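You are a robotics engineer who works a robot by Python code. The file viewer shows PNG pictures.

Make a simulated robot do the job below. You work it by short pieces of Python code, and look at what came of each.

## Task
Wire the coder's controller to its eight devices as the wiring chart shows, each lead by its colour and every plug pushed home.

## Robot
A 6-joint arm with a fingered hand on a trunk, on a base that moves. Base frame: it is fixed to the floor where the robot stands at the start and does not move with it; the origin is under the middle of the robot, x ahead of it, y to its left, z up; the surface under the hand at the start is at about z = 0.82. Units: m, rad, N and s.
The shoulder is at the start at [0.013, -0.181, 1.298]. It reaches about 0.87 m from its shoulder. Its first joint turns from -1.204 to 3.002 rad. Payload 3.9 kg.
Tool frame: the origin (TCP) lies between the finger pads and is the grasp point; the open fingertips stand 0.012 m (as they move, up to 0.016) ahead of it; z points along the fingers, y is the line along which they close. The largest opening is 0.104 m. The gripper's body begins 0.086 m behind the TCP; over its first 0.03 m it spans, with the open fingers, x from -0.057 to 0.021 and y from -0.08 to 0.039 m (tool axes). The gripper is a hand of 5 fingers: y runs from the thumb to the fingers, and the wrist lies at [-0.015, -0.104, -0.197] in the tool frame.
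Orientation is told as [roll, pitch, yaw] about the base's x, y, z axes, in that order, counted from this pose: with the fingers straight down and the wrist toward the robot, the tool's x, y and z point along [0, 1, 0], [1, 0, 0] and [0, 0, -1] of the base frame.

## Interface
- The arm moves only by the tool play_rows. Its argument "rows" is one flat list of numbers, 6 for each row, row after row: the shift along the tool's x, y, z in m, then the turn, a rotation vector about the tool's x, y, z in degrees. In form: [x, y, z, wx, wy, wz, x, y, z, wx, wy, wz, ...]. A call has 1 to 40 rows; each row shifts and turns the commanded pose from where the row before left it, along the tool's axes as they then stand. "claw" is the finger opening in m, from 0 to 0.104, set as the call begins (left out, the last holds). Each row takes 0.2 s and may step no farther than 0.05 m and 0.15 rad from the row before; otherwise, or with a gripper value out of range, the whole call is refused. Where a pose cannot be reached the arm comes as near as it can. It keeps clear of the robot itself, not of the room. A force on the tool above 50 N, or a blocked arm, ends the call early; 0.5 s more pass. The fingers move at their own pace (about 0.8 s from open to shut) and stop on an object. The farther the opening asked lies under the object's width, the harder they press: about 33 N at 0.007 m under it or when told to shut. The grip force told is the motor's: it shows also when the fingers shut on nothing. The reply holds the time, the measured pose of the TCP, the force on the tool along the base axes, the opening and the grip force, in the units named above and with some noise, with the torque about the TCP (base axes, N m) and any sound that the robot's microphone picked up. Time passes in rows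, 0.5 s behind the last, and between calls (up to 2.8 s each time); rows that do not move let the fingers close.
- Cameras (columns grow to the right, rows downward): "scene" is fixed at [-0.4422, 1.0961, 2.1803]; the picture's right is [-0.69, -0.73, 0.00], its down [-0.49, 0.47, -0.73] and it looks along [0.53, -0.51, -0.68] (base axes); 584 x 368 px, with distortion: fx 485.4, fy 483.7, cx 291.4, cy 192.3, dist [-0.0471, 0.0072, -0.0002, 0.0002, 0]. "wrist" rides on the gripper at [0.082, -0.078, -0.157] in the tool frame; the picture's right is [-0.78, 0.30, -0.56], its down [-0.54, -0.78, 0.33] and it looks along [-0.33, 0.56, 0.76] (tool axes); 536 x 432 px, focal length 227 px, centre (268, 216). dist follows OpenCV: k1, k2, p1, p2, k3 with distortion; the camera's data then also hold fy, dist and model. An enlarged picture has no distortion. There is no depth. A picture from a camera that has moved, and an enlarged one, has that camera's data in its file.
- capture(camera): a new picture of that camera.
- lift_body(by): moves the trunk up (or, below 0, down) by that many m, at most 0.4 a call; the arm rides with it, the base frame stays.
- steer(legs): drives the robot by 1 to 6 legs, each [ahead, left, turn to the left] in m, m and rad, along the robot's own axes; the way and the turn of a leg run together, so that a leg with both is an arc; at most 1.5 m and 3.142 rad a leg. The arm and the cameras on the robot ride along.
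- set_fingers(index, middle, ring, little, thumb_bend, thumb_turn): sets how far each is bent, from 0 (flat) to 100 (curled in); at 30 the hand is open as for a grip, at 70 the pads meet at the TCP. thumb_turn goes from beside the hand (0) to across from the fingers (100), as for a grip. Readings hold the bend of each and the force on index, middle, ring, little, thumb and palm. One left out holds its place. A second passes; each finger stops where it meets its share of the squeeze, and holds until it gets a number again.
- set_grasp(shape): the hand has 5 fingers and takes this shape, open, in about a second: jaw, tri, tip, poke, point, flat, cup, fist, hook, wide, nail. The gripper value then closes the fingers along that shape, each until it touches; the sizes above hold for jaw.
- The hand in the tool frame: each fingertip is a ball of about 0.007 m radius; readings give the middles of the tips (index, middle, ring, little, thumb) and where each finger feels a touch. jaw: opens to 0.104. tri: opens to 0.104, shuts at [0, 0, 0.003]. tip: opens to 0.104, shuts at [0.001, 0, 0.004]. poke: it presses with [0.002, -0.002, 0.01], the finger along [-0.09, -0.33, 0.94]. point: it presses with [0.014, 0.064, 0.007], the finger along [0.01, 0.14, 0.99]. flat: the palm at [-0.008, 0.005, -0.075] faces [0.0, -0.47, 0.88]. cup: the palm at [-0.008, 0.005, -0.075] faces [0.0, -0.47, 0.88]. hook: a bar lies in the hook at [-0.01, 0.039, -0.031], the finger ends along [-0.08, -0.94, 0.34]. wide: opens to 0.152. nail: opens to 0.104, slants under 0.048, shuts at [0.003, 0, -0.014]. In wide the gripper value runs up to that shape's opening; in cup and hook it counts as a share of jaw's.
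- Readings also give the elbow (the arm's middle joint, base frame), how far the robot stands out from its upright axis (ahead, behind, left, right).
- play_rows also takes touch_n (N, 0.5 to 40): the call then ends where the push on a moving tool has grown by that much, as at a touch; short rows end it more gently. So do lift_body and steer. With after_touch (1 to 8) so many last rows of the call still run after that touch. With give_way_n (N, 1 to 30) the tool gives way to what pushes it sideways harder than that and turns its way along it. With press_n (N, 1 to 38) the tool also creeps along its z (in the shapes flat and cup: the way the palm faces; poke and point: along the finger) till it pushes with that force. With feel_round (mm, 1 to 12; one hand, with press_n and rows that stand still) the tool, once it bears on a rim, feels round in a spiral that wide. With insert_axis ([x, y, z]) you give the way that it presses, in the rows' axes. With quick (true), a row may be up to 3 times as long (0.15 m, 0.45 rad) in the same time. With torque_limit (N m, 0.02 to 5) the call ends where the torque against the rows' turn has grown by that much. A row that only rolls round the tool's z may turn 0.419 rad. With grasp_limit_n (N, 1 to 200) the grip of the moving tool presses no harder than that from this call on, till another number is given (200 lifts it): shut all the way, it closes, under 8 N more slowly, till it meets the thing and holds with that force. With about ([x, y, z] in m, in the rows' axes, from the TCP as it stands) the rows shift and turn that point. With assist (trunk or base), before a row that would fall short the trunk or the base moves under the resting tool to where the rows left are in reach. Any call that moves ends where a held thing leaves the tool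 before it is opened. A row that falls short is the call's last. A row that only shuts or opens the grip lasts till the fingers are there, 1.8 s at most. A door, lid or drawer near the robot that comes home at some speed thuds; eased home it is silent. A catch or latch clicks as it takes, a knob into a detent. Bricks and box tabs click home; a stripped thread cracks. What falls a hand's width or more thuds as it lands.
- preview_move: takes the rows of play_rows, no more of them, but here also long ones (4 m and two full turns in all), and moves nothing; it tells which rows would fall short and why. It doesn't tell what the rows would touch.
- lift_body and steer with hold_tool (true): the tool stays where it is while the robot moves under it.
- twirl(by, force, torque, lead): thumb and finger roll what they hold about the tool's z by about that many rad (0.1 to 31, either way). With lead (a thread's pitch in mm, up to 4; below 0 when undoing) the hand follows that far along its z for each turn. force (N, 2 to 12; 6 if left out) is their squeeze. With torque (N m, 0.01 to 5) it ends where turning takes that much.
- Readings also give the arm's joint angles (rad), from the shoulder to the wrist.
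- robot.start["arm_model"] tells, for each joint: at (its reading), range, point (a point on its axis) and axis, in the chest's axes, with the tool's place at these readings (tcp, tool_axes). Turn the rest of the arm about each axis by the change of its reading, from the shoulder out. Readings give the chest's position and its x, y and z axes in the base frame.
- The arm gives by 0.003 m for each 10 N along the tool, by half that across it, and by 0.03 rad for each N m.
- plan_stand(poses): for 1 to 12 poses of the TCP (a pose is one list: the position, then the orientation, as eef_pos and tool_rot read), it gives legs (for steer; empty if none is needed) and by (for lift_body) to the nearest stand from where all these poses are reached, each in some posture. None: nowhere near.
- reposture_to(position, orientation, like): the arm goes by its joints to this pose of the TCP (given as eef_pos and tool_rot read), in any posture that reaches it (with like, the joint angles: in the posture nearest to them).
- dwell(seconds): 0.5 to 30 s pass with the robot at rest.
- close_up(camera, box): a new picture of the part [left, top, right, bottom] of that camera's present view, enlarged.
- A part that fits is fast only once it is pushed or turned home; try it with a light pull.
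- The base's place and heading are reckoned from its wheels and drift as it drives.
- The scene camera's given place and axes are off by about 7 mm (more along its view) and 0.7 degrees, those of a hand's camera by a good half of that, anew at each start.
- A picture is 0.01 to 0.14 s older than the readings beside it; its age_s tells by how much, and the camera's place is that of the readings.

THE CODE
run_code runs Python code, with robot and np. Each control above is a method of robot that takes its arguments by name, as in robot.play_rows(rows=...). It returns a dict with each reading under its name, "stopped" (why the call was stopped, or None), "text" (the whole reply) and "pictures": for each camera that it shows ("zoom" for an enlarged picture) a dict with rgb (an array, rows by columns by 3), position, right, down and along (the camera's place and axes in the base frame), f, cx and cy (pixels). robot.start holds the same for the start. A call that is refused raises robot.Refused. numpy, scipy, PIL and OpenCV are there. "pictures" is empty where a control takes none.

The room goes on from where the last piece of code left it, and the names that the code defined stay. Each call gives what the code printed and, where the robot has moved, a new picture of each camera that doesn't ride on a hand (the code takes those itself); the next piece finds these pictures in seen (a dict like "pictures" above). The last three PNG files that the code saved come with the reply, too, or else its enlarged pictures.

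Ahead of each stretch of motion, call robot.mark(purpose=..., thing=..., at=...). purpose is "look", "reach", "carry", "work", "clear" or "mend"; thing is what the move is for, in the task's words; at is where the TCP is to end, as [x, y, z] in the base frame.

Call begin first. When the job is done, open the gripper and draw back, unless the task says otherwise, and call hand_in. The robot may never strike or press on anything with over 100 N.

Request:
begin()

```text
The code runs in /workdir/runs/start0.
time_s: 0.0
eef_pos: [0.594, -0.3088, 1.0658]
tool_rot: [0.002, 0.001, -0.003]
force: [0.6, -0.4, 0.5]
ft_torque: [0.01, -0.02, -0.01]
gripper_width: 0.1036
grasp_force: 0.1
shape: jaw
bend: [30.0, 30.0, 30.0, 30.0, 30.0, 97.0]
finger forces: [0.1, 0.0, 0.1, 0.0, 0.0, 0.0]
fingertips: [[0.0063, 0.0583, 0.0033], [-0.0113, 0.0597, 0.0038], [-0.0285, 0.0597, 0.0001], [-0.0429, 0.057, -0.0191], [-0.0001, -0.0581, 0.0021]]
joint angles: [0.737, 0.223, 0.0, 1.609, 0.223, -1.688, 0.009]
elbow: [0.2488, -0.2545, 1.0747]
trunk travel left (down, up): [-0.4, 0.057]
robot x, y, heading: [-0.0007, -0.0022, 0.0]
stands out: [0.671, 0.284, 0.284, 0.371]
chest position: [-0.0263, -0.0026, 1.2966]
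chest axes: [[0.9999, 0.0, -0.0113], [0.0, 1.0, 0.0026], [0.0113, -0.0026, 0.9999]]
at 0 s; pictures: scene
```

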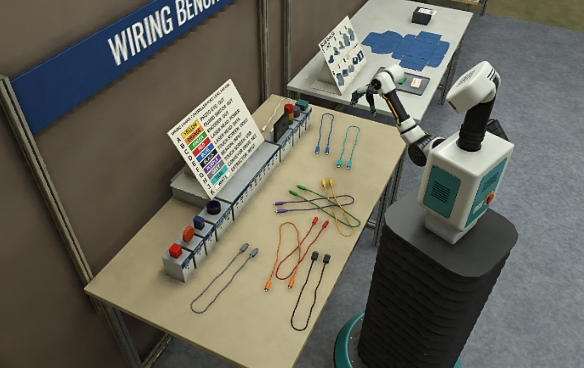

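```python
print(robot.start.keys())
print(robot.start['text'] if 'text' in robot.start else '')
print(robot.start['arm_model'])
for k,v in robot.start['pictures'].items():
    print(k,{a:b for a,b in v.items() if a!='rgb'}, v['rgb'].shape)
from PIL import Image
def save(p,name):
    Image.fromarray(p['rgb']).save(name)
r=robot.close_up(camera='scene',box=[160,70,280,210]); print(r['text']); save(r['pictures']['zoom'],'a.png'); print({a:b for a,b in r['pictures']['zoom'].items() if a!='rgb'}, r['pictures']['zoom']['rgb'].shape)
r=robot.close_up(camera='scene',box=[150,180,260,290]); save(r['pictures']['zoom'],'b.png')
r=robot.capture(camera='wrist'); save(r['pictures']['wrist'],'c.png');print({a:b for a,b in r['pictures']['wrist'].items() if a!='rgb'})
```

```text
dict_keys(['stopped', 'text', 'time_s', 'eef_pos', 'tool_rot', 'force', 'ft_torque', 'gripper_width', 'grasp_force', 'shape', 'bend', 'finger forces', 'fingertips', 'joint angles', 'elbow', 'trunk travel left (down, up)', 'robot x, y, heading', 'stands out', 'chest position', 'chest axes', 'pictures', 'arm_model'])
time_s: 0.0
eef_pos: [0.594, -0.3088, 1.0658]
tool_rot: [0.002, 0.001, -0.003]
force: [0.6, -0.4, 0.5]
ft_torque: [0.01, -0.02, -0.01]
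gripper_width: 0.1036
grasp_force: 0.1
shape: jaw
bend: [30.0, 30.0, 30.0, 30.0, 30.0, 97.0]
finger forces: [0.1, 0.0, 0.1, 0.0, 0.0, 0.0]
fingertips: [[0.0063, 0.0583, 0.0033], [-0.0113, 0.0597, 0.0038], [-0.0285, 0.0597, 0.0001], [-0.0429, 0.057, -0.0191], [-0.0001, -0.0581, 0.0021]]
joint angles: [0.737, 0.223, 0.0, 1.609, 0.223, -1.688, 0.009]
elbow: [0.2488, -0.2545, 1.0747]
trunk travel left (down, up): [-0.4, 0.057]
robot x, y, heading: [-0.0007, -0.0022, 0.0]
stands out: [0.671, 0.284, 0.284, 0.371]
chest position: [-0.0263, -0.0026, 1.2966]
chest axes: [[0.9999, 0.0, -0.0113], [0.0, 1.0, 0.0026], [0.0113, -0.0026, 0.9999]]
{'at': [0.73566, 0.2241, 0.0, 1.60919, 0.22358, -1.68756, 0.00838], 'range': [[-1.15192, 2.96706], [-0.40143, 2.56563], [0.0, 0.0], [0.03491, 2.51327], [-2.86234, 2.86234], [-2.00713, 2.00713], [-3.00197, 3.00197]], 'point': [[0.038, -0.1083, 0.0013], [0.038, -0.178, 0.0015], [0.1031, -0.2002, -0.0701], [0.277, -0.2521, -0.2171], [0.3667, -0.2578, -0.17], [0.5144, -0.3174, -0.0253], [0.548, -0.3176, -0.0688]], 'axis': [[0.0, -1.0, 0.0026], [-0.7403, -0.0017, -0.6723], [0.0, 0.0, 0.0], [-0.1495, -0.9746, 0.1671], [0.7146, 0.0103, 0.6994], [0.0057, -0.9999, 0.0089], [0.6114, -0.0035, -0.7913]], 'slides': [False, False, False, False, False, False, False], 'tcp': [0.6212, -0.3032, -0.2213], 'tool_axes': [[0.0009, 1.0, -0.0037], [0.9999, -0.0009, 0.0121], [0.0121, -0.0037, -0.9999]]}
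scene {'position': array([-0.4422,  1.0961,  2.1803]), 'right': array([-0.6885, -0.7252,  0.    ]), 'down': array([-0.4925,  0.4675, -0.7341]), 'along': array([ 0.5324, -0.5054, -0.679 ]), 'f': 485.4, 'cx': 291.4, 'cy': 192.3, 'fy': 483.7, 'dist': array([-0.0471,  0.0072, -0.0002,  0.0002,  0.    ]), 'model': 'radial', 'age_s': 0.066} (368, 584, 3)
wrist {'position': array([ 0.5164, -0.2262,  1.2218]), 'right': array([ 0.2952, -0.7776,  0.5551]), 'down': array([-0.7767, -0.5336, -0.3345]), 'along': array([ 0.5563, -0.3324, -0.7616]), 'f': 227.0, 'cx': 268.0, 'cy': 216.0, 'age_s': 0.092} (432, 536, 3)
2.63 times; it has an f, cx and cy of its own
{'position': array([-0.4422,  1.0961,  2.1803]), 'right': array([-0.6885, -0.7252,  0.    ]), 'down': array([-0.4925,  0.4675, -0.7341]), 'along': array([ 0.5324, -0.5054, -0.679 ]), 'f': 1278.5, 'cx': 481.1, 'cy': 325.2, 'age_s': 0.066} (372, 584, 3)
{'position': array([ 0.5164, -0.2262,  1.2218]), 'right': array([ 0.2952, -0.7776,  0.5551]), 'down': array([-0.7767, -0.5336, -0.3345]), 'along': array([ 0.5563, -0.3324, -0.7616]), 'f': 227.0, 'cx': 268.0, 'cy': 216.0, 'age_s': 0.092}
at 0 s; pictures: a.png, b.png, c.png
```

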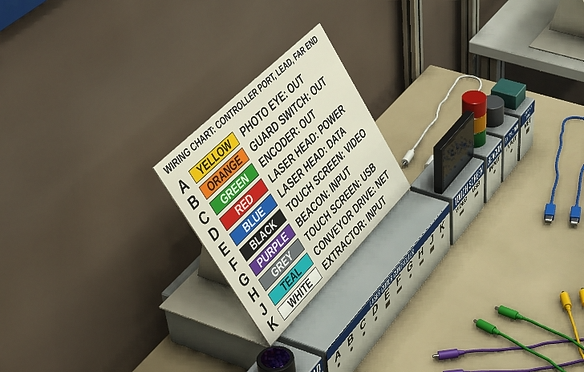

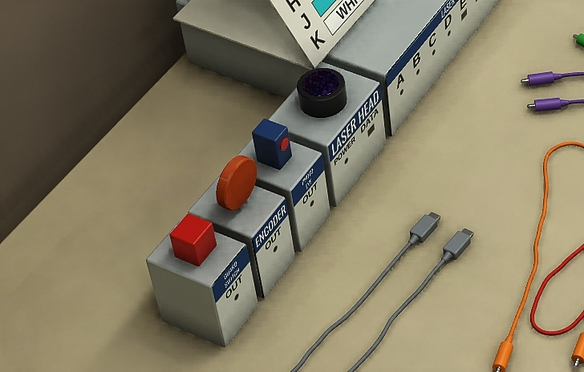

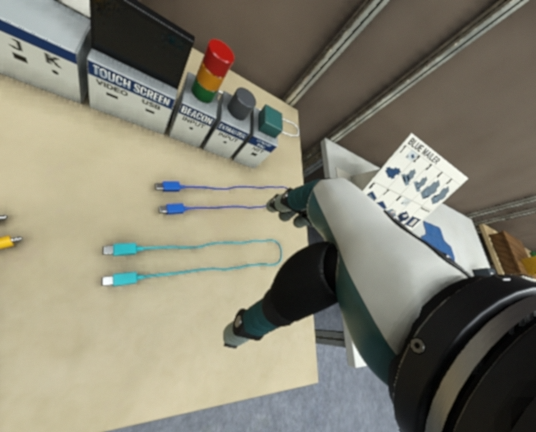

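```python
def cu(cam,box,name):
    r=robot.close_up(camera=cam,box=[float(b) for b in box]); p=r['pictures']['zoom']; save(p,name); return p
p1=cu('scene',[255,165,375,245],'a.png')
p2=cu('scene',[180,205,345,335],'b.png')
p3=cu('scene',[250,90,375,180],'c.png')
```

```text
at 0 s; pictures: a.png, b.png, c.png
```

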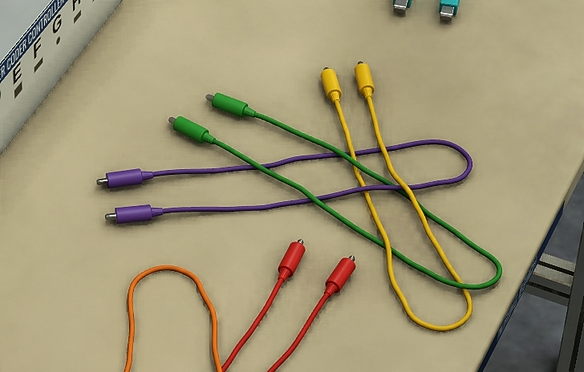

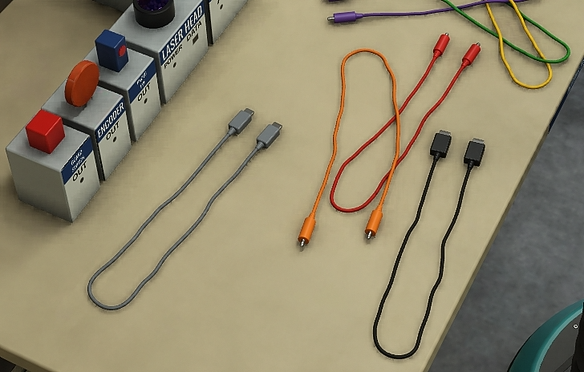

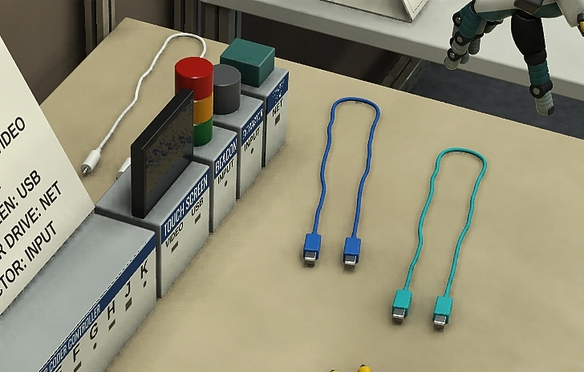

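```python
p1=cu('scene',[165,100,265,200],'a.png')
p2=cu('scene',[225,160,290,222],'b.png')
p3=cu('wrist',[0,20,180,140],'c.png')
```

```text
at 0 s; pictures: a.png, b.png, c.png
```

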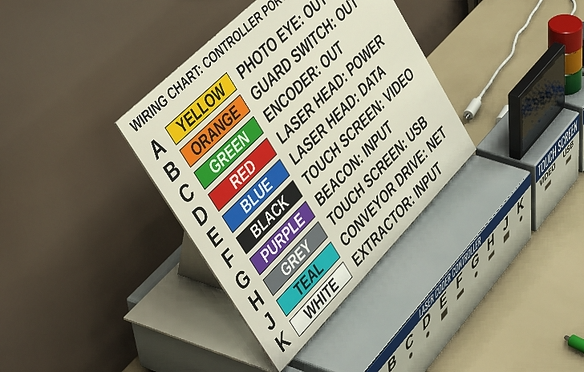

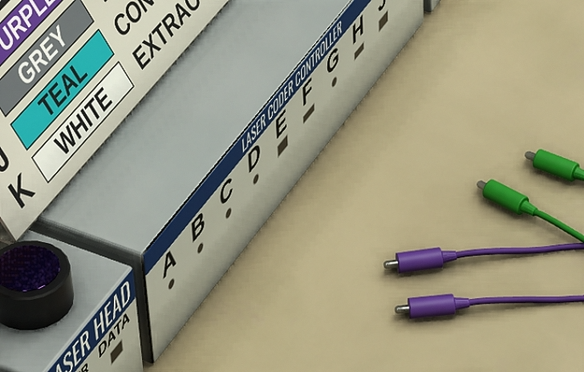

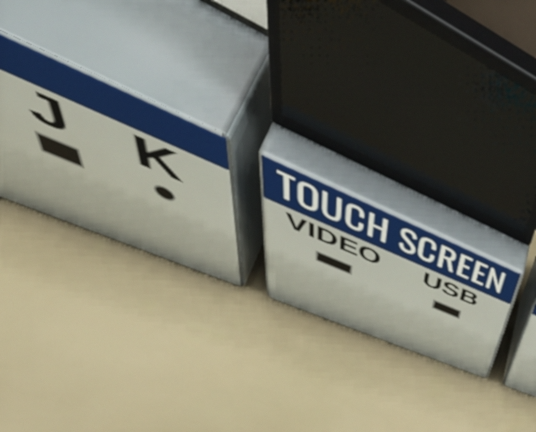

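```python
p1=cu('wrist',[160,80,290,180],'a.png')
p2=cu('wrist',[90,170,210,295],'b.png')
p3=cu('scene',[252,90,317,145],'c.png')
```

```text
at 0 s; pictures: a.png, b.png, c.png
```

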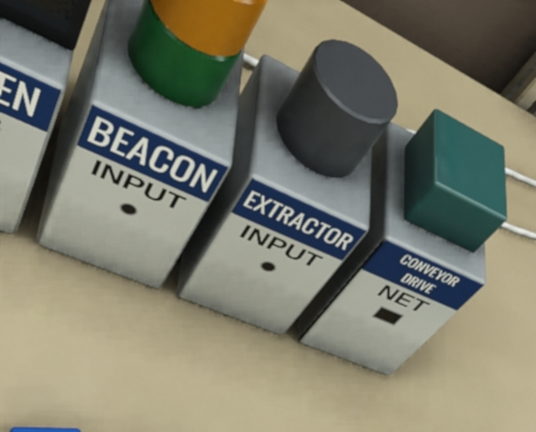

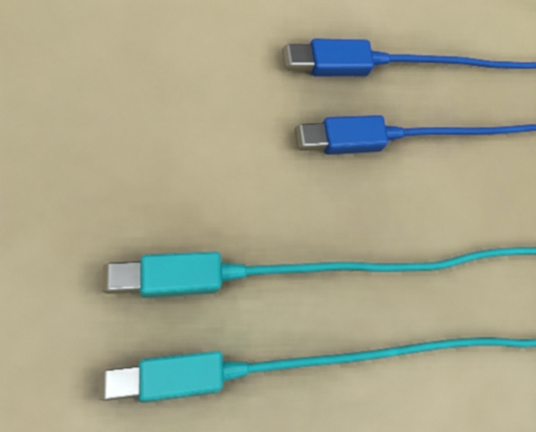

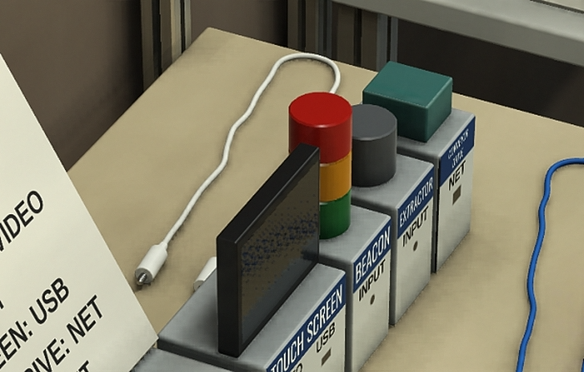

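```python
import cv2, pickle
from scipy.spatial.transform import Rotation as Rot
from scipy.optimize import least_squares
from PIL import ImageDraw
def camR(p): 
    M=np.array([p['right'],p['down'],p['along']],float); u,s,vt=np.linalg.svd(M); return u@vt
def proj(p,X):
    X=np.asarray(X,float); c=(X-p['position'])@camR(p).T
    x=c[...,0]/c[...,2]; y=c[...,1]/c[...,2]
    if 'dist' in p:
        k1,k2,p1,p2,k3=p['dist']; r2=x*x+y*y; s=1+k1*r2+k2*r2*r2+k3*r2**3
        x,y=x*s+2*p1*x*y+p2*(r2+2*x*x), y*s+p1*(r2+2*y*y)+2*p2*x*y
    return np.stack([p['f']*x+p['cx'],p.get('fy',p['f'])*y+p['cy']],-1)
def ray(p,uv):
    x=(uv[0]-p['cx'])/p['f']; y=(uv[1]-p['cy'])/p.get('fy',p['f'])
    if 'dist' in p:
        q=cv2.undistortPoints(np.array([[[x,y]]],float),np.eye(3),np.array(p['dist'],float))[0,0]; x,y=q
    d=camR(p).T@np.array([x,y,1.]); return d/np.linalg.norm(d)
def onplane(p,uv,ax=2,val=0.82):
    d=ray(p,uv); t=(val-p['position'][ax])/d[ax]; return p['position']+t*d
def tri(obs):
    A=np.zeros((3,3));b=np.zeros(3)
    for p,uv in obs:
        d=ray(p,uv);M=np.eye(3)-np.outer(d,d);A+=M;b+=M@p['position']
    return np.linalg.solve(A,b)
def zoomtiles(cam,box,z=6):
    W,H=(584,368) if cam=='scene' else (536,432)
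    w,h=W/z,H/z; out=[]
    nx=max(1,int(np.ceil((box[2]-box[0]-w)/(w*0.9)))+1); ny=max(1,int(np.ceil((box[3]-box[1]-h)/(h*0.9)))+1)
    for l in np.linspace(box[0],max(box[0],box[2]-w),nx):
        for t in np.linspace(box[1],max(box[1],box[3]-h),ny):
            out.append(robot.close_up(camera=cam,box=[float(l),float(t),float(min(W,l+w)),float(min(H,t+h))])['pictures']['zoom'])
    return out
def ortho(ps,O,U,V,w,h):
    jj,ii=np.meshgrid(np.arange(w),np.arange(h)); X=np.array(O)+jj[...,None]*np.array(U)+ii[...,None]*np.array(V)
    out=np.zeros((h,w,3),np.uint8); best=np.full((h,w),-1.)
    for p in ps:
        uv=proj(p,X).astype(np.float32); H,W=p['rgb'].shape[:2]
        m=np.minimum(np.minimum(uv[...,0],W-1-uv[...,0]),np.minimum(uv[...,1],H-1-uv[...,1]))
        m[((X-p['position'])@camR(p)[2])<=0]=-1
        im=cv2.remap(p['rgb'],uv[...,0],uv[...,1],cv2.INTER_CUBIC); k=(m>best)&(m>=0); out[k]=im[k]; best[k]=m[k]
    return out
def topmap(ps,x0,x1,y0,y1,z,res=0.001,grid=0.1):
    w=int((y1-y0)/res);h=int((x1-x0)/res)
    im=Image.fromarray(ortho(ps,[x1,y1,z],[0,-res,0],[-res,0,0],w,h)); d=ImageDraw.Draw(im,'RGBA')
    if grid:
        for x in np.arange(np.ceil(x0/grid)*grid,x1,grid): d.line([0,(x1-x)/res,w,(x1-x)/res],fill=(255,255,255,70)); d.text((2,(x1-x)/res),'%.2f'%x,fill=(255,0,0))
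        for y in np.arange(np.ceil(y0/grid)*grid,y1,grid): d.line([(y1-y)/res,0,(y1-y)/res,h],fill=(255,255,255,70)); d.text(((y1-y)/res,2),'%.2f'%y,fill=(255,0,0))
    return im
S0=zoomtiles('scene',[75,85,415,368],5); print(len(S0))
topmap(S0,0.2,1.1,-0.75,0.95,0.825).save('a.png')
W0=zoomtiles('wrist',[0,0,330,432],4)
topmap(W0,0.2,1.1,-0.75,0.25,0.825).save('b.png')
```

```text
20
at 0 s; pictures: a.png, b.png
```

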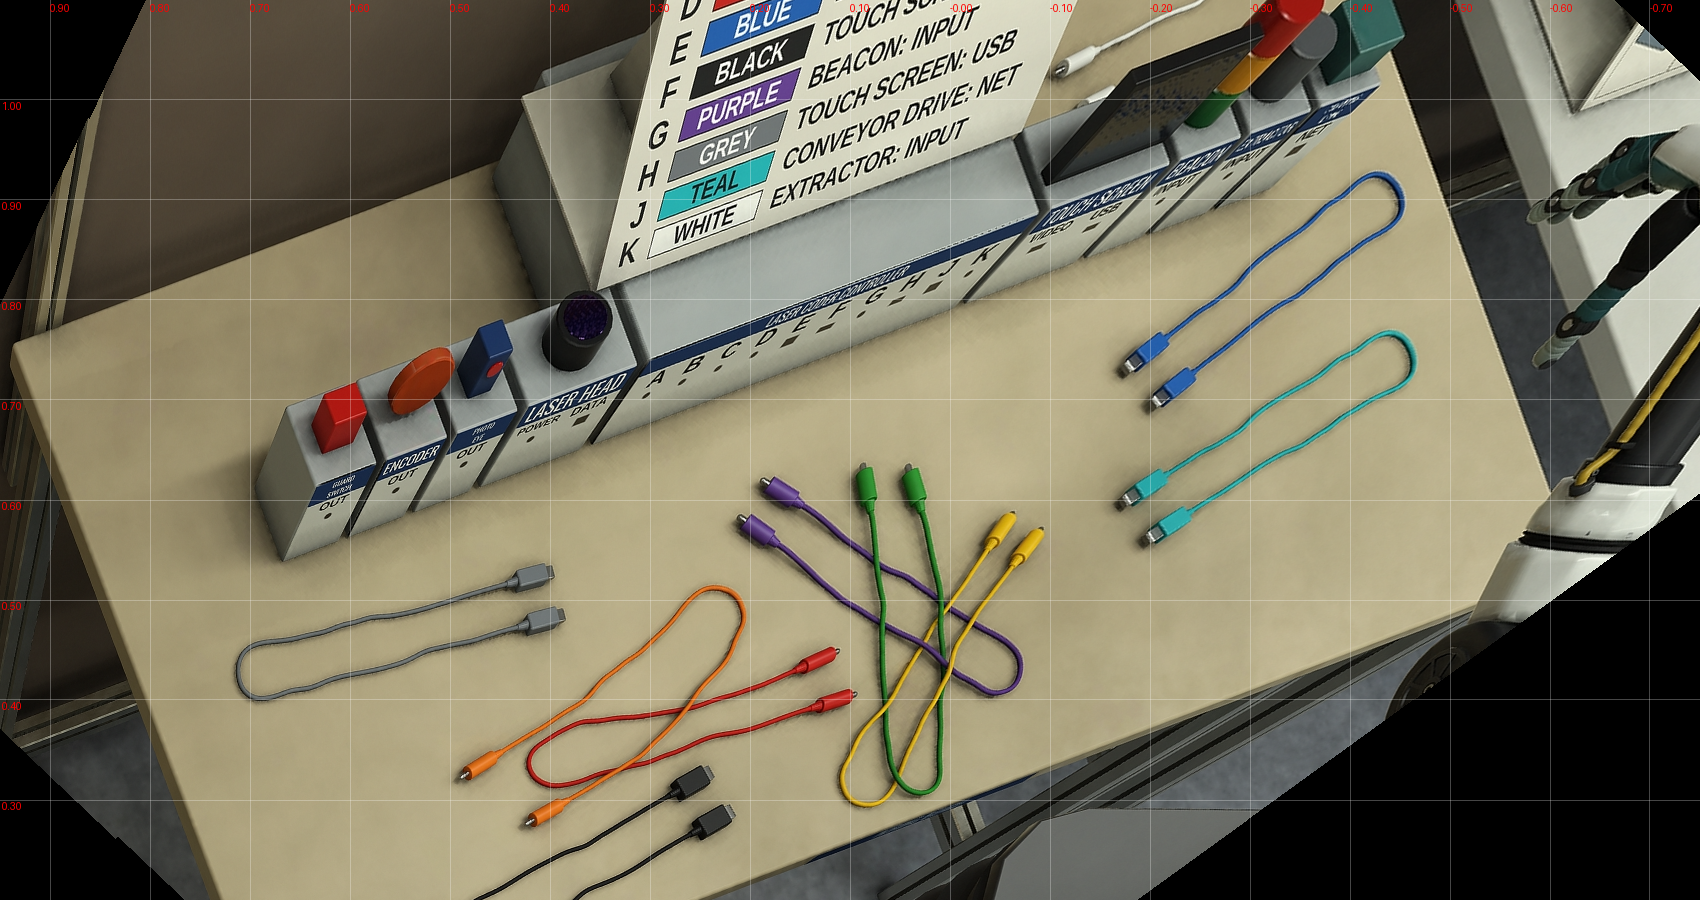

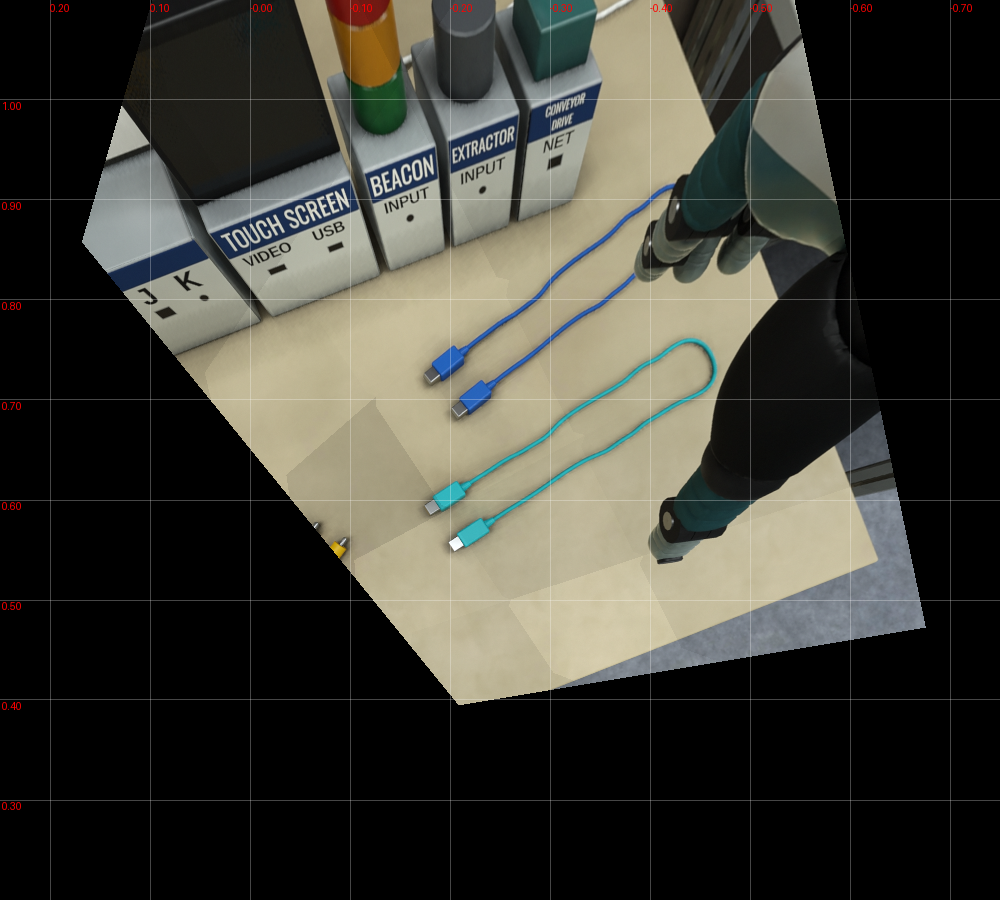

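```python
TH=np.radians(20.3)
def Rz(a): return Rot.from_rotvec([0,0,a]).as_matrix()
B=Rz(TH)
def bmap(ps,u0,u1,v0,v1,z,res=0.001,grid=0.1,Bm=None,off=(0,0,0)):
    Bm=B if Bm is None else Bm
    w=int((v1-v0)/res);h=int((u1-u0)/res)
    im=Image.fromarray(ortho(ps,Bm@[u1,v1,z]+np.array(off),Bm@[0,-res,0],Bm@[-res,0,0],w,h)); d=ImageDraw.Draw(im,'RGBA')
    if grid:
        for x in np.arange(np.ceil(u0/grid)*grid,u1,grid): d.line([0,(u1-x)/res,w,(u1-x)/res],fill=(255,255,255,70)); d.text((2,(u1-x)/res),'%.2f'%x,fill=(255,0,0))
        for y in np.arange(np.ceil(v0/grid)*grid,v1,grid): d.line([(v1-y)/res,0,(v1-y)/res,h],fill=(255,255,255,70)); d.text(((v1-y)/res,2),'%.2f'%y,fill=(255,0,0))
    return im
bmap(S0,0.2,1.15,-0.9,0.75,0.825).save('a.png')
sc=robot.start['pictures']['scene']
bmap([sc],-0.5,1.4,-2.2,0.9,0.82,res=0.002).save('b.png')
p=cu('scene',[300,150,584,368],'c.png')
```

```text
at 0 s; pictures: a.png, b.png, c.png
```

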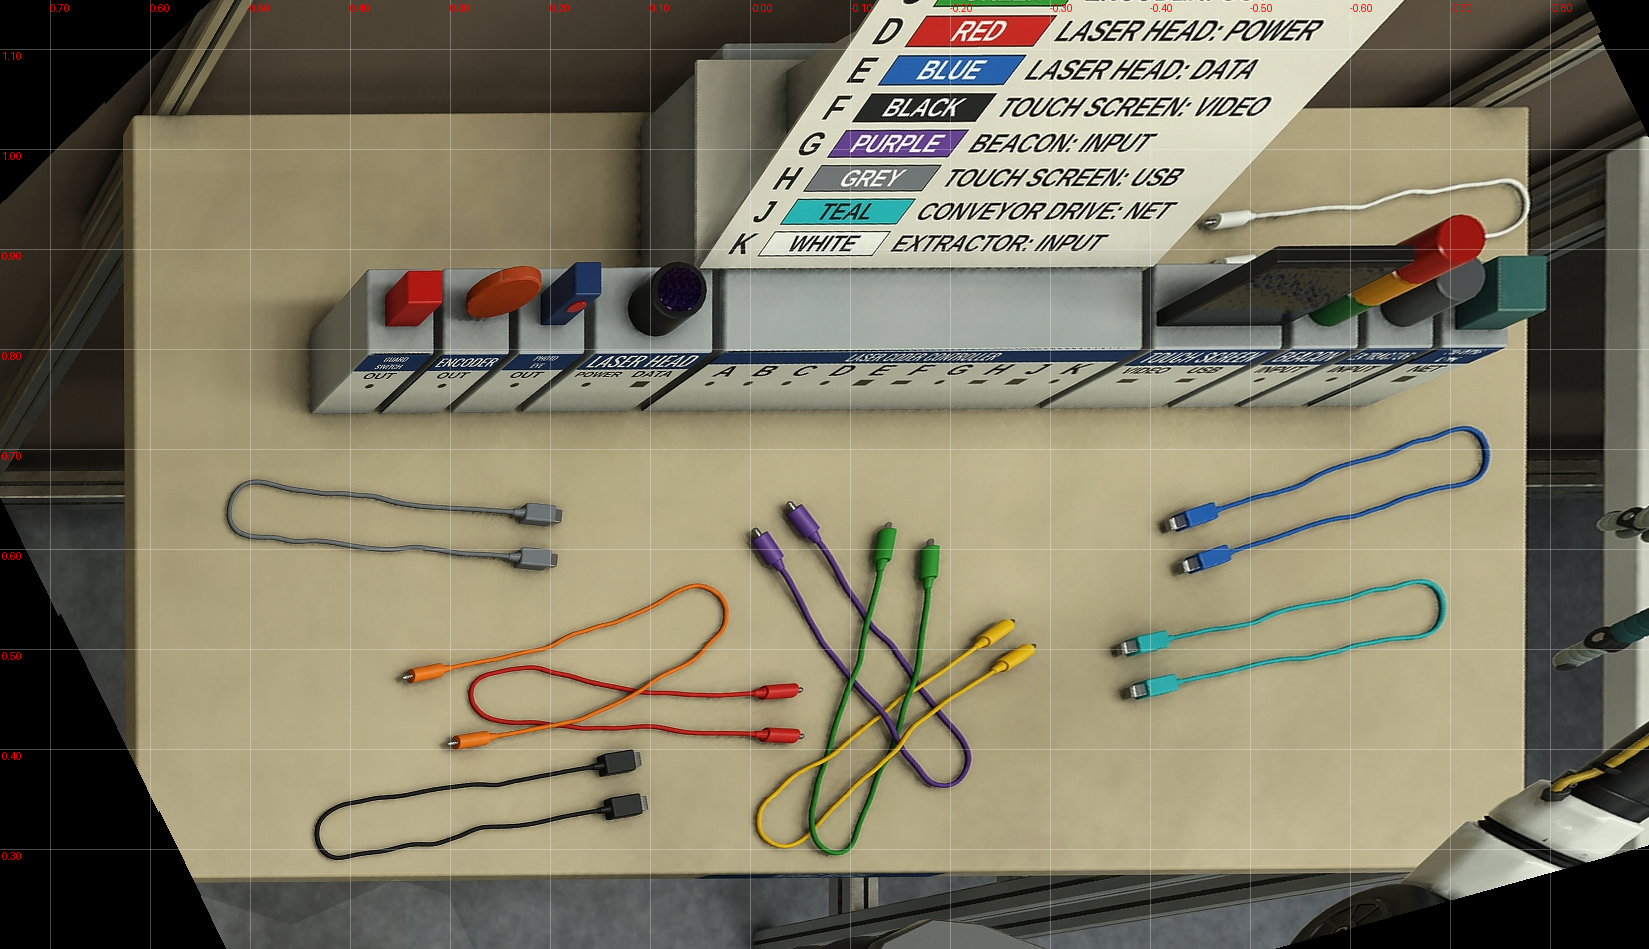

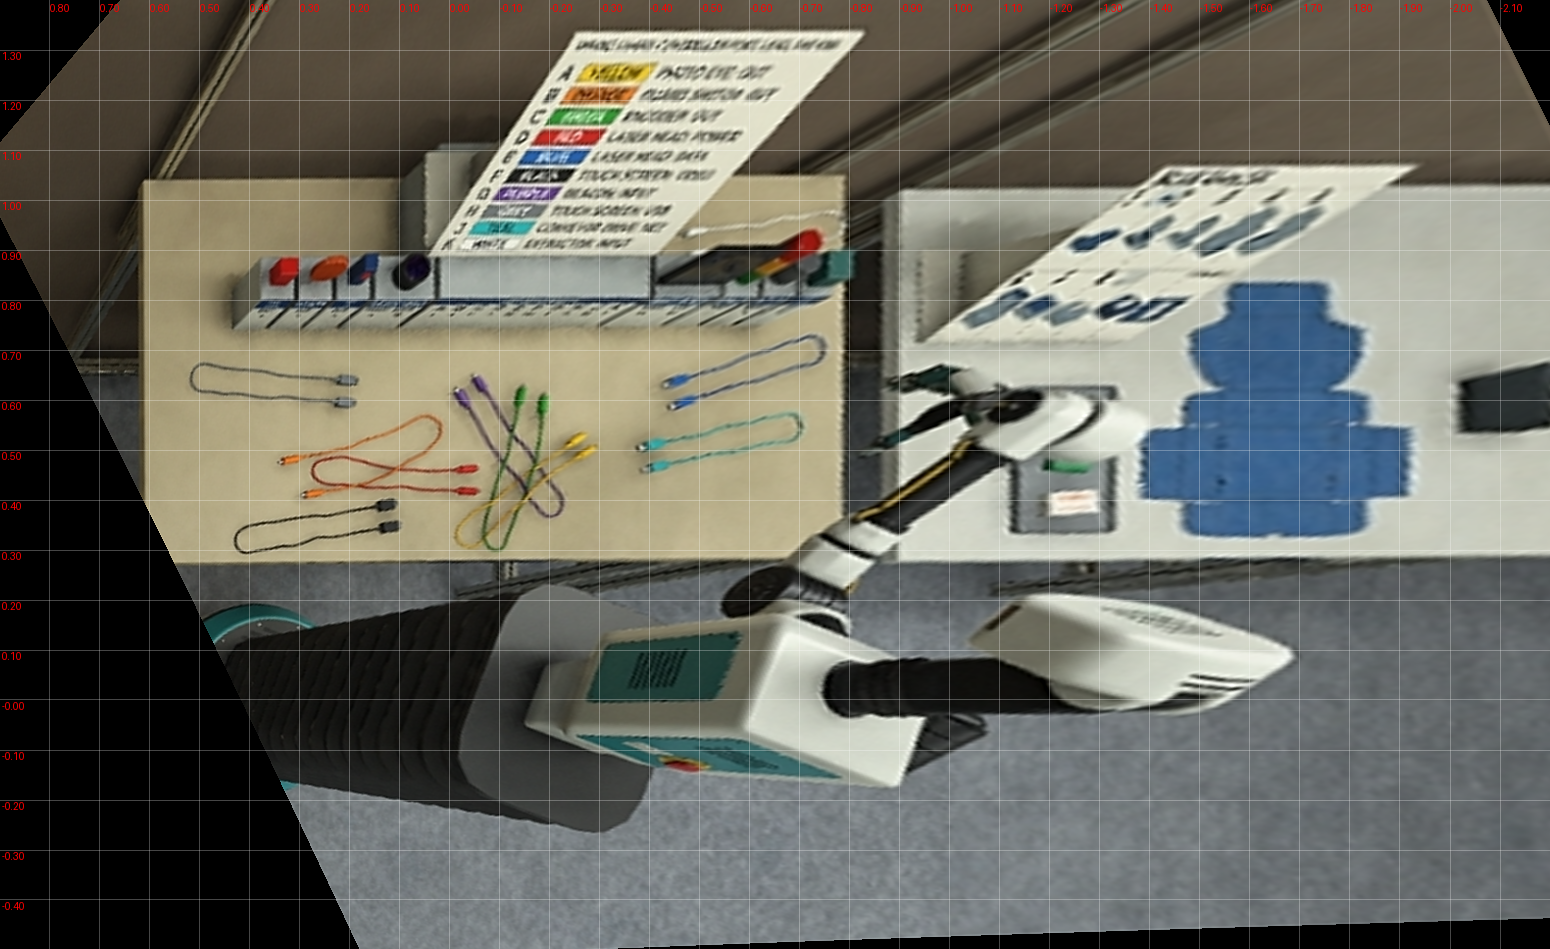

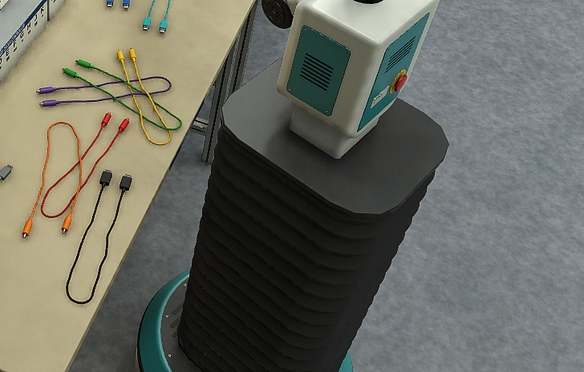

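```python
def fmap(ps,u,v0,v1,z0,z1,res=0.0005,grid=0.05,Bm=None,off=(0,0,0)):
    Bm=B if Bm is None else Bm
    w=int((v1-v0)/res);h=int((z1-z0)/res)
    im=Image.fromarray(ortho(ps,Bm@[u,v1,z1]+np.array(off),Bm@[0,-res,0],[0,0,-res],w,h)); d=ImageDraw.Draw(im,'RGBA')
    if grid:
        for x in np.arange(np.ceil(z0/grid)*grid,z1,grid): d.line([0,(z1-x)/res,w,(z1-x)/res],fill=(255,255,255,70)); d.text((2,(z1-x)/res),'%.2f'%x,fill=(255,0,0))
        for y in np.arange(np.ceil(v0/grid)*grid,v1,grid): d.line([(v1-y)/res,0,(v1-y)/res,h],fill=(255,255,255,70)); d.text(((v1-y)/res,2),'%.2f'%y,fill=(255,0,0))
    return im
def vstack(ims):
    w=max(i.width for i in ims); o=Image.new('RGB',(w,sum(i.height for i in ims))); y=0
    for i in ims: o.paste(i,(0,y)); y+=i.height
    return o
def hstack(ims):
    h=max(i.height for i in ims); o=Image.new('RGB',(sum(i.width for i in ims),h)); x=0
    for i in ims: o.paste(i,(x,0)); x+=i.width
    return o
vstack([fmap(S0,0.741,-0.15,0.5,0.8,0.98),fmap(S0,0.744,-0.7,-0.05,0.8,1.02),fmap(W0,0.744,-0.7,-0.05,0.8,1.02)]).save('a.png')
bmap(W0,0.25,1.0,-0.85,-0.15,0.825,res=0.0007).save('b.png')
```

```text
at 0 s; pictures: a.png, b.png
```

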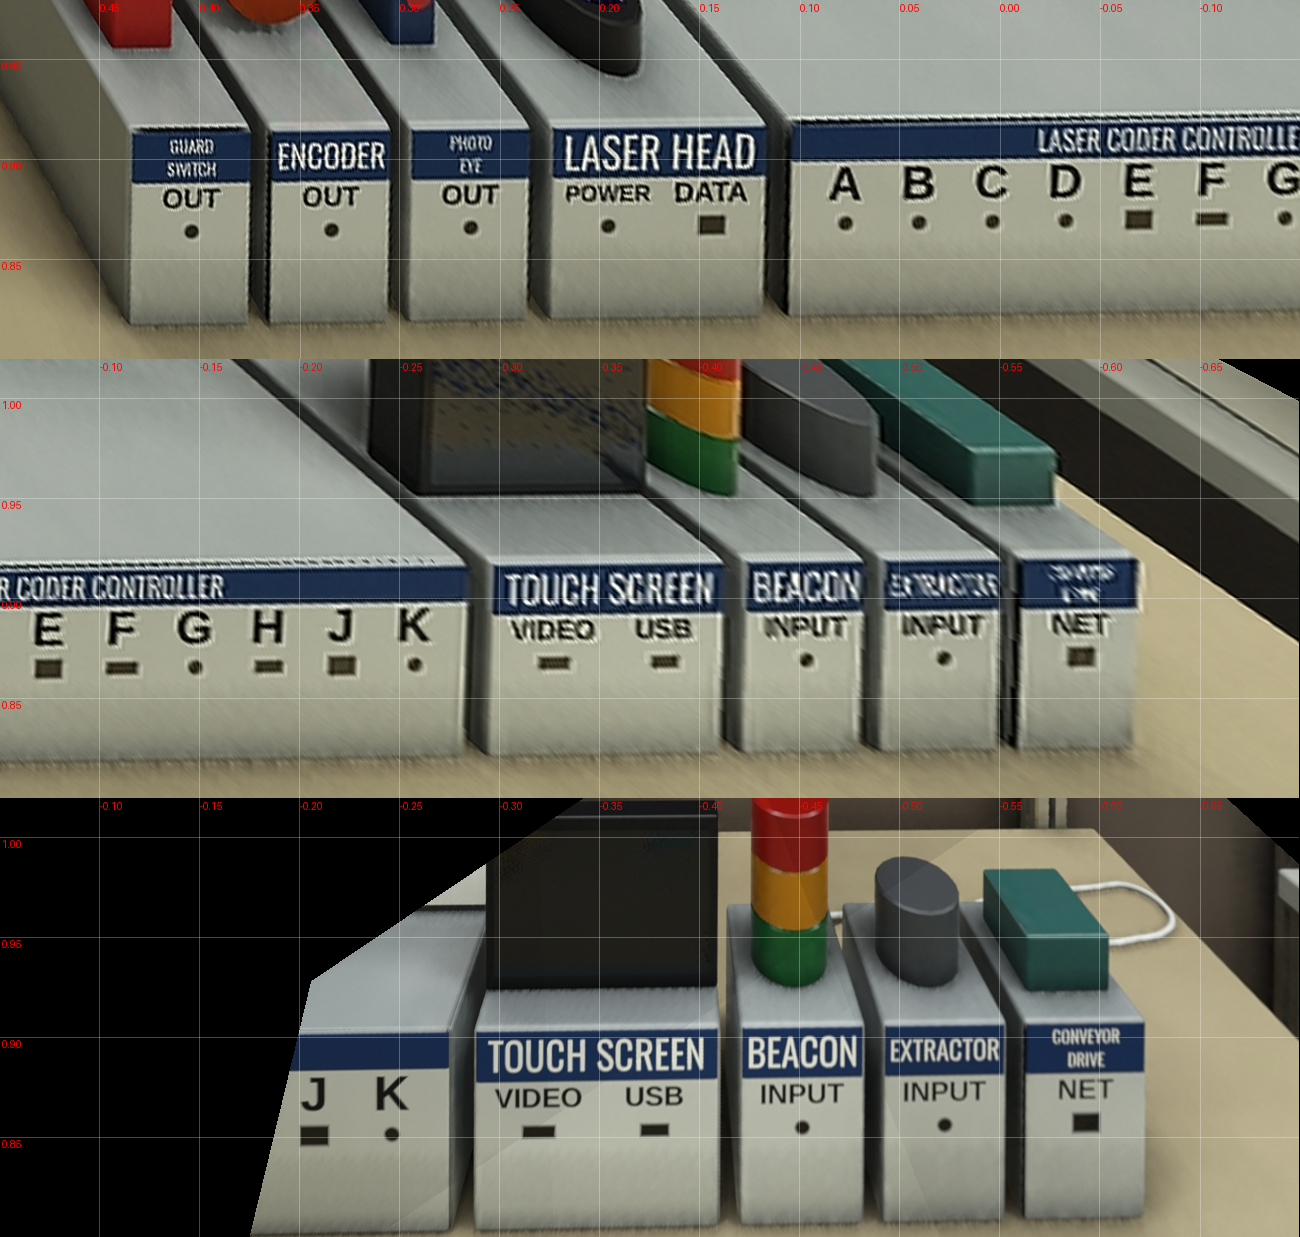

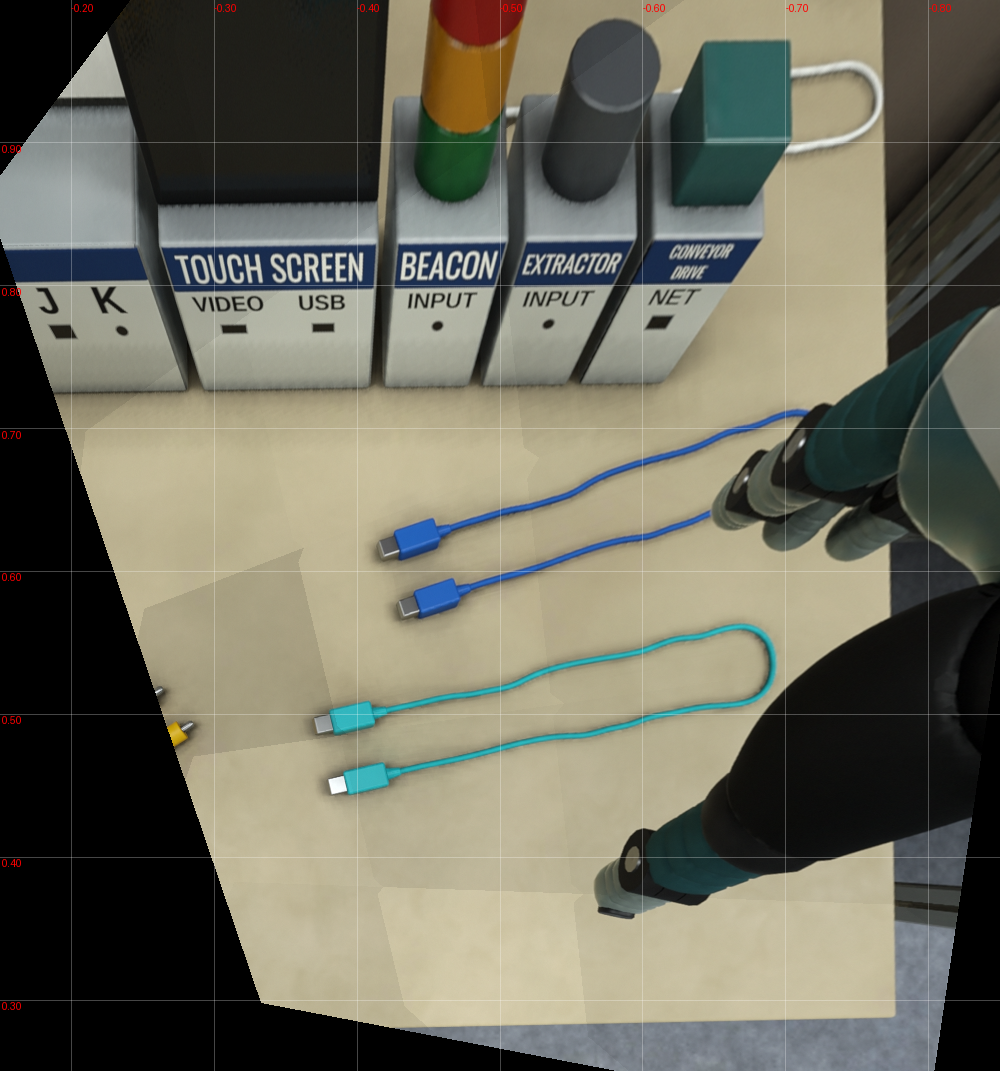

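```python
pa=cu('scene',[300,180,440,368],'a.png')
pb=cu('scene',[370,170,540,290],'b.png')
pc=cu('scene',[60,230,260,368],'c.png')
```

```text
at 0 s; pictures: a.png, b.png, c.png
```

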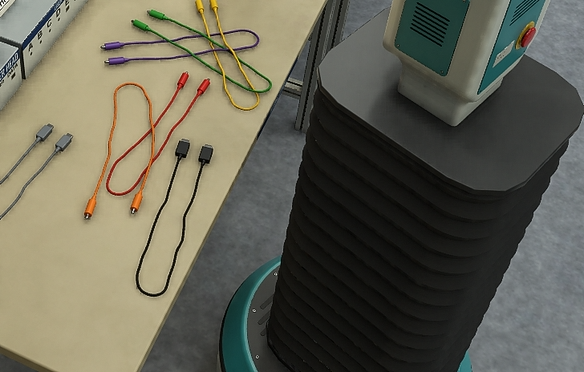

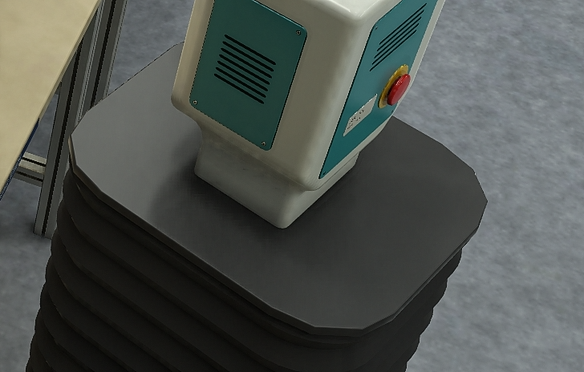

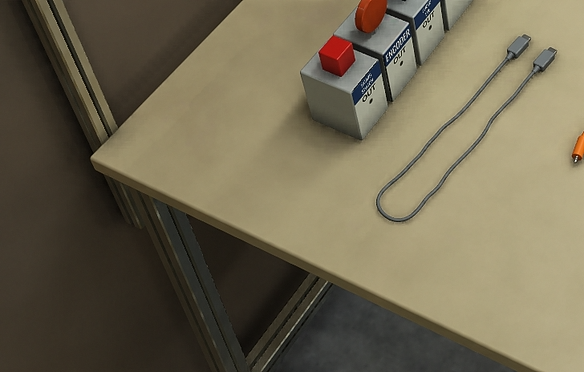

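```python
pts=[(71,140),(82,122),(73,165),(105,200),(265,308),(312,326),(362,330),(405,310),(478,228),(487,200),(473,170),(395,117)]
for z in [0.95,1.0,1.03,1.06]:
    print(z,np.round([onplane(pb,q,2,z)[:2] for q in pts],3).tolist())
print('leg',B.T@onplane(pb,(42,236),2,0), B.T@onplane(pa,(220,350),2,0.25),onplane(pa,(220,350),2,0.25))
AM=robot.start['arm_model']
AQ=np.array(AM['at']);AP=np.array(AM['point']);AA=np.array(AM['axis']);AR=np.array(AM['range'])
for i in range(7):
    if np.linalg.norm(AA[i])>0: AA[i]/=np.linalg.norm(AA[i])
u_,s_,vt_=np.linalg.svd(np.array(AM['tool_axes']).T); TR0=u_@vt_; TP0=np.array(AM['tcp'])
JI=[0,1,3,4,5,6]
def rod(a,t):
    K=np.array([[0,-a[2],a[1]],[a[2],0,-a[0]],[-a[1],a[0],0]]); return np.eye(3)+np.sin(t)*K+(1-np.cos(t))*K@K
def fk(q,full=False):
    R=np.eye(3);t=np.zeros(3);ax=[];pt=[]
    for i in JI:
        ax.append(R@AA[i]);pt.append(R@AP[i]+t)
        Ri=rod(AA[i],q[i]-AQ[i]); t=t+R@(AP[i]-Ri@AP[i]); R=R@Ri
    if full: return R@TP0+t,R@TR0,np.array(ax),np.array(pt)
    return R@TP0+t,R@TR0
def ik(p,R,q0,it=60,lim=True):
    q=np.array(q0,float)
    for k in range(it):
        pp,RR,ax,pt=fk(q,True)
        e=np.r_[p-pp,0.25*Rot.from_matrix(R@RR.T).as_rotvec()]
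        if np.linalg.norm(e)<2e-5: break
        J=np.r_[np.cross(ax,pp-pt).T,0.25*ax.T]
        dq=J.T@np.linalg.solve(J@J.T+1e-5*np.eye(6),e); m=np.abs(dq).max()
        if m>0.3: dq*=0.3/m
        q[JI]+=dq
        if lim: q=np.clip(q,AR[:,0],AR[:,1])
    return q,np.linalg.norm(e)
R0=np.array([[0,1,0],[1,0,0],[0,0,-1.]]).T
def rpy2R(r): return Rot.from_euler('xyz',r).as_matrix()@R0
def R2rpy(R): return Rot.from_matrix(R@R0.T).as_euler('xyz')
st=robot.start
CR=np.array(st['chest axes']).T;CP=np.array(st['chest position'])
p,R=fk(st['joint angles']);print(CR@p+CP,R2rpy(CR@R),st['eef_pos'])
p,R,ax,pt=fk(AQ,True); print((pt-p)@R, ax@R)
wp=W0[0]; Rt=rpy2R(st['tool_rot']); print(Rt.T@(wp['position']-st['eef_pos']), camR(wp)@Rt)
```

```text
0.95 [[0.207, 0.025], [0.217, -0.008], [0.18, 0.055], [0.122, 0.072], [-0.086, 0.072], [-0.133, 0.057], [-0.171, 0.024], [-0.188, -0.031], [-0.185, -0.192], [-0.172, -0.238], [-0.139, -0.269], [-0.033, -0.283]]
1.0 [[0.181, 0.069], [0.19, 0.037], [0.155, 0.097], [0.099, 0.113], [-0.101, 0.114], [-0.145, 0.099], [-0.182, 0.068], [-0.198, 0.015], [-0.196, -0.139], [-0.183, -0.183], [-0.151, -0.214], [-0.049, -0.227]]
1.03 [[0.165, 0.095], [0.174, 0.064], [0.14, 0.123], [0.085, 0.138], [-0.109, 0.139], [-0.153, 0.125], [-0.188, 0.094], [-0.205, 0.042], [-0.202, -0.108], [-0.189, -0.151], [-0.158, -0.18], [-0.059, -0.193]]
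1.06 [[0.149, 0.121], [0.158, 0.091], [0.125, 0.148], [0.071, 0.163], [-0.118, 0.164], [-0.16, 0.15], [-0.195, 0.12], [-0.211, 0.07], [-0.208, -0.077], [-0.196, -0.118], [-0.166, -0.147], [-0.069, -0.159]]
leg [ 0.3545015  -0.72364556  0.        ] [0.26030408 0.17008082 0.25      ] [0.18512922 0.24982569 0.25      ]
[ 0.59263525 -0.30472564  1.06810479] [-0.00030155 -0.00151889 -0.00109456] [0.594, -0.3088, 1.0658]
[[ 0.19353828 -0.58063423 -0.23036024]
 [ 0.12383805 -0.58057064 -0.23030196]
 [ 0.05076664 -0.34416868 -0.00855333]
 [ 0.04497541 -0.25390028 -0.0545432 ]
 [-0.01502252 -0.1044077  -0.19722382]
 [-0.01503081 -0.07133643 -0.15332005]] [[-9.99998976e-01  9.09048801e-04  1.10553686e-03]
 [ 1.00962237e-04 -7.48367295e-01  6.63284540e-01]
 [-9.75290715e-01 -1.46602834e-01 -1.65274406e-01]
 [ 8.37548635e-03  7.23031488e-01 -6.90764301e-01]
 [-9.99964518e-01  6.68508160e-03 -5.12559000e-03]
 [-1.26328730e-05  6.01788478e-01  7.98655512e-01]]
[ 0.08267851 -0.07800341 -0.15575703] [[-0.77564267  0.29699086 -0.55693345]
 [-0.53663497 -0.77481397  0.33419489]
 [-0.33226699  0.55808578  0.76035446]]
at 0 s; pictures: none, as the robot has not moved
```

```python
robot.mark(purpose='reach',thing='lead plug',at=[0.594,-0.309,1.066])
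r=robot.set_grasp(shape='tip'); print(r['text'])
w=robot.capture(camera='wrist')['pictures']['wrist']; save(w,'a.png')
p=cu('scene',[335,55,432,116],'b.png')
```

```text
time_s: 0.9
eef_pos: [0.5936, -0.3087, 1.066]
tool_rot: [0.002, 0.002, -0.003]
force: [0.4, -0.3, 0.9]
ft_torque: [0.01, 0.04, -0.03]
gripper_width: 0.1031
grasp_force: 0.0
shape: tip
bend: [31.0, 90.0, 92.0, 92.0, 30.0, 97.0]
finger forces: [0.0, 0.1, 0.0, 0.0, 0.0, 0.0]
fingertips: [[0.0011, 0.0581, 0.0029], [-0.0088, -0.0037, -0.042], [-0.0252, -0.0079, -0.0518], [-0.0374, -0.0086, -0.0545], [-0.0001, -0.0581, 0.0021]]
joint angles: [0.735, 0.225, 0.0, 1.611, 0.223, -1.689, 0.01]
elbow: [0.2488, -0.2545, 1.0747]
trunk travel left (down, up): [-0.4, 0.057]
robot x, y, heading: [-0.0007, -0.0022, 0.0]
stands out: [0.661, 0.284, 0.284, 0.371]
chest position: [-0.0264, -0.0026, 1.2966]
chest axes: [[0.9999, 0.0, -0.0112], [0.0, 1.0, 0.0026], [0.0112, -0.0026, 0.9999]]
at 1 s; pictures: scene, a.png, b.png
```

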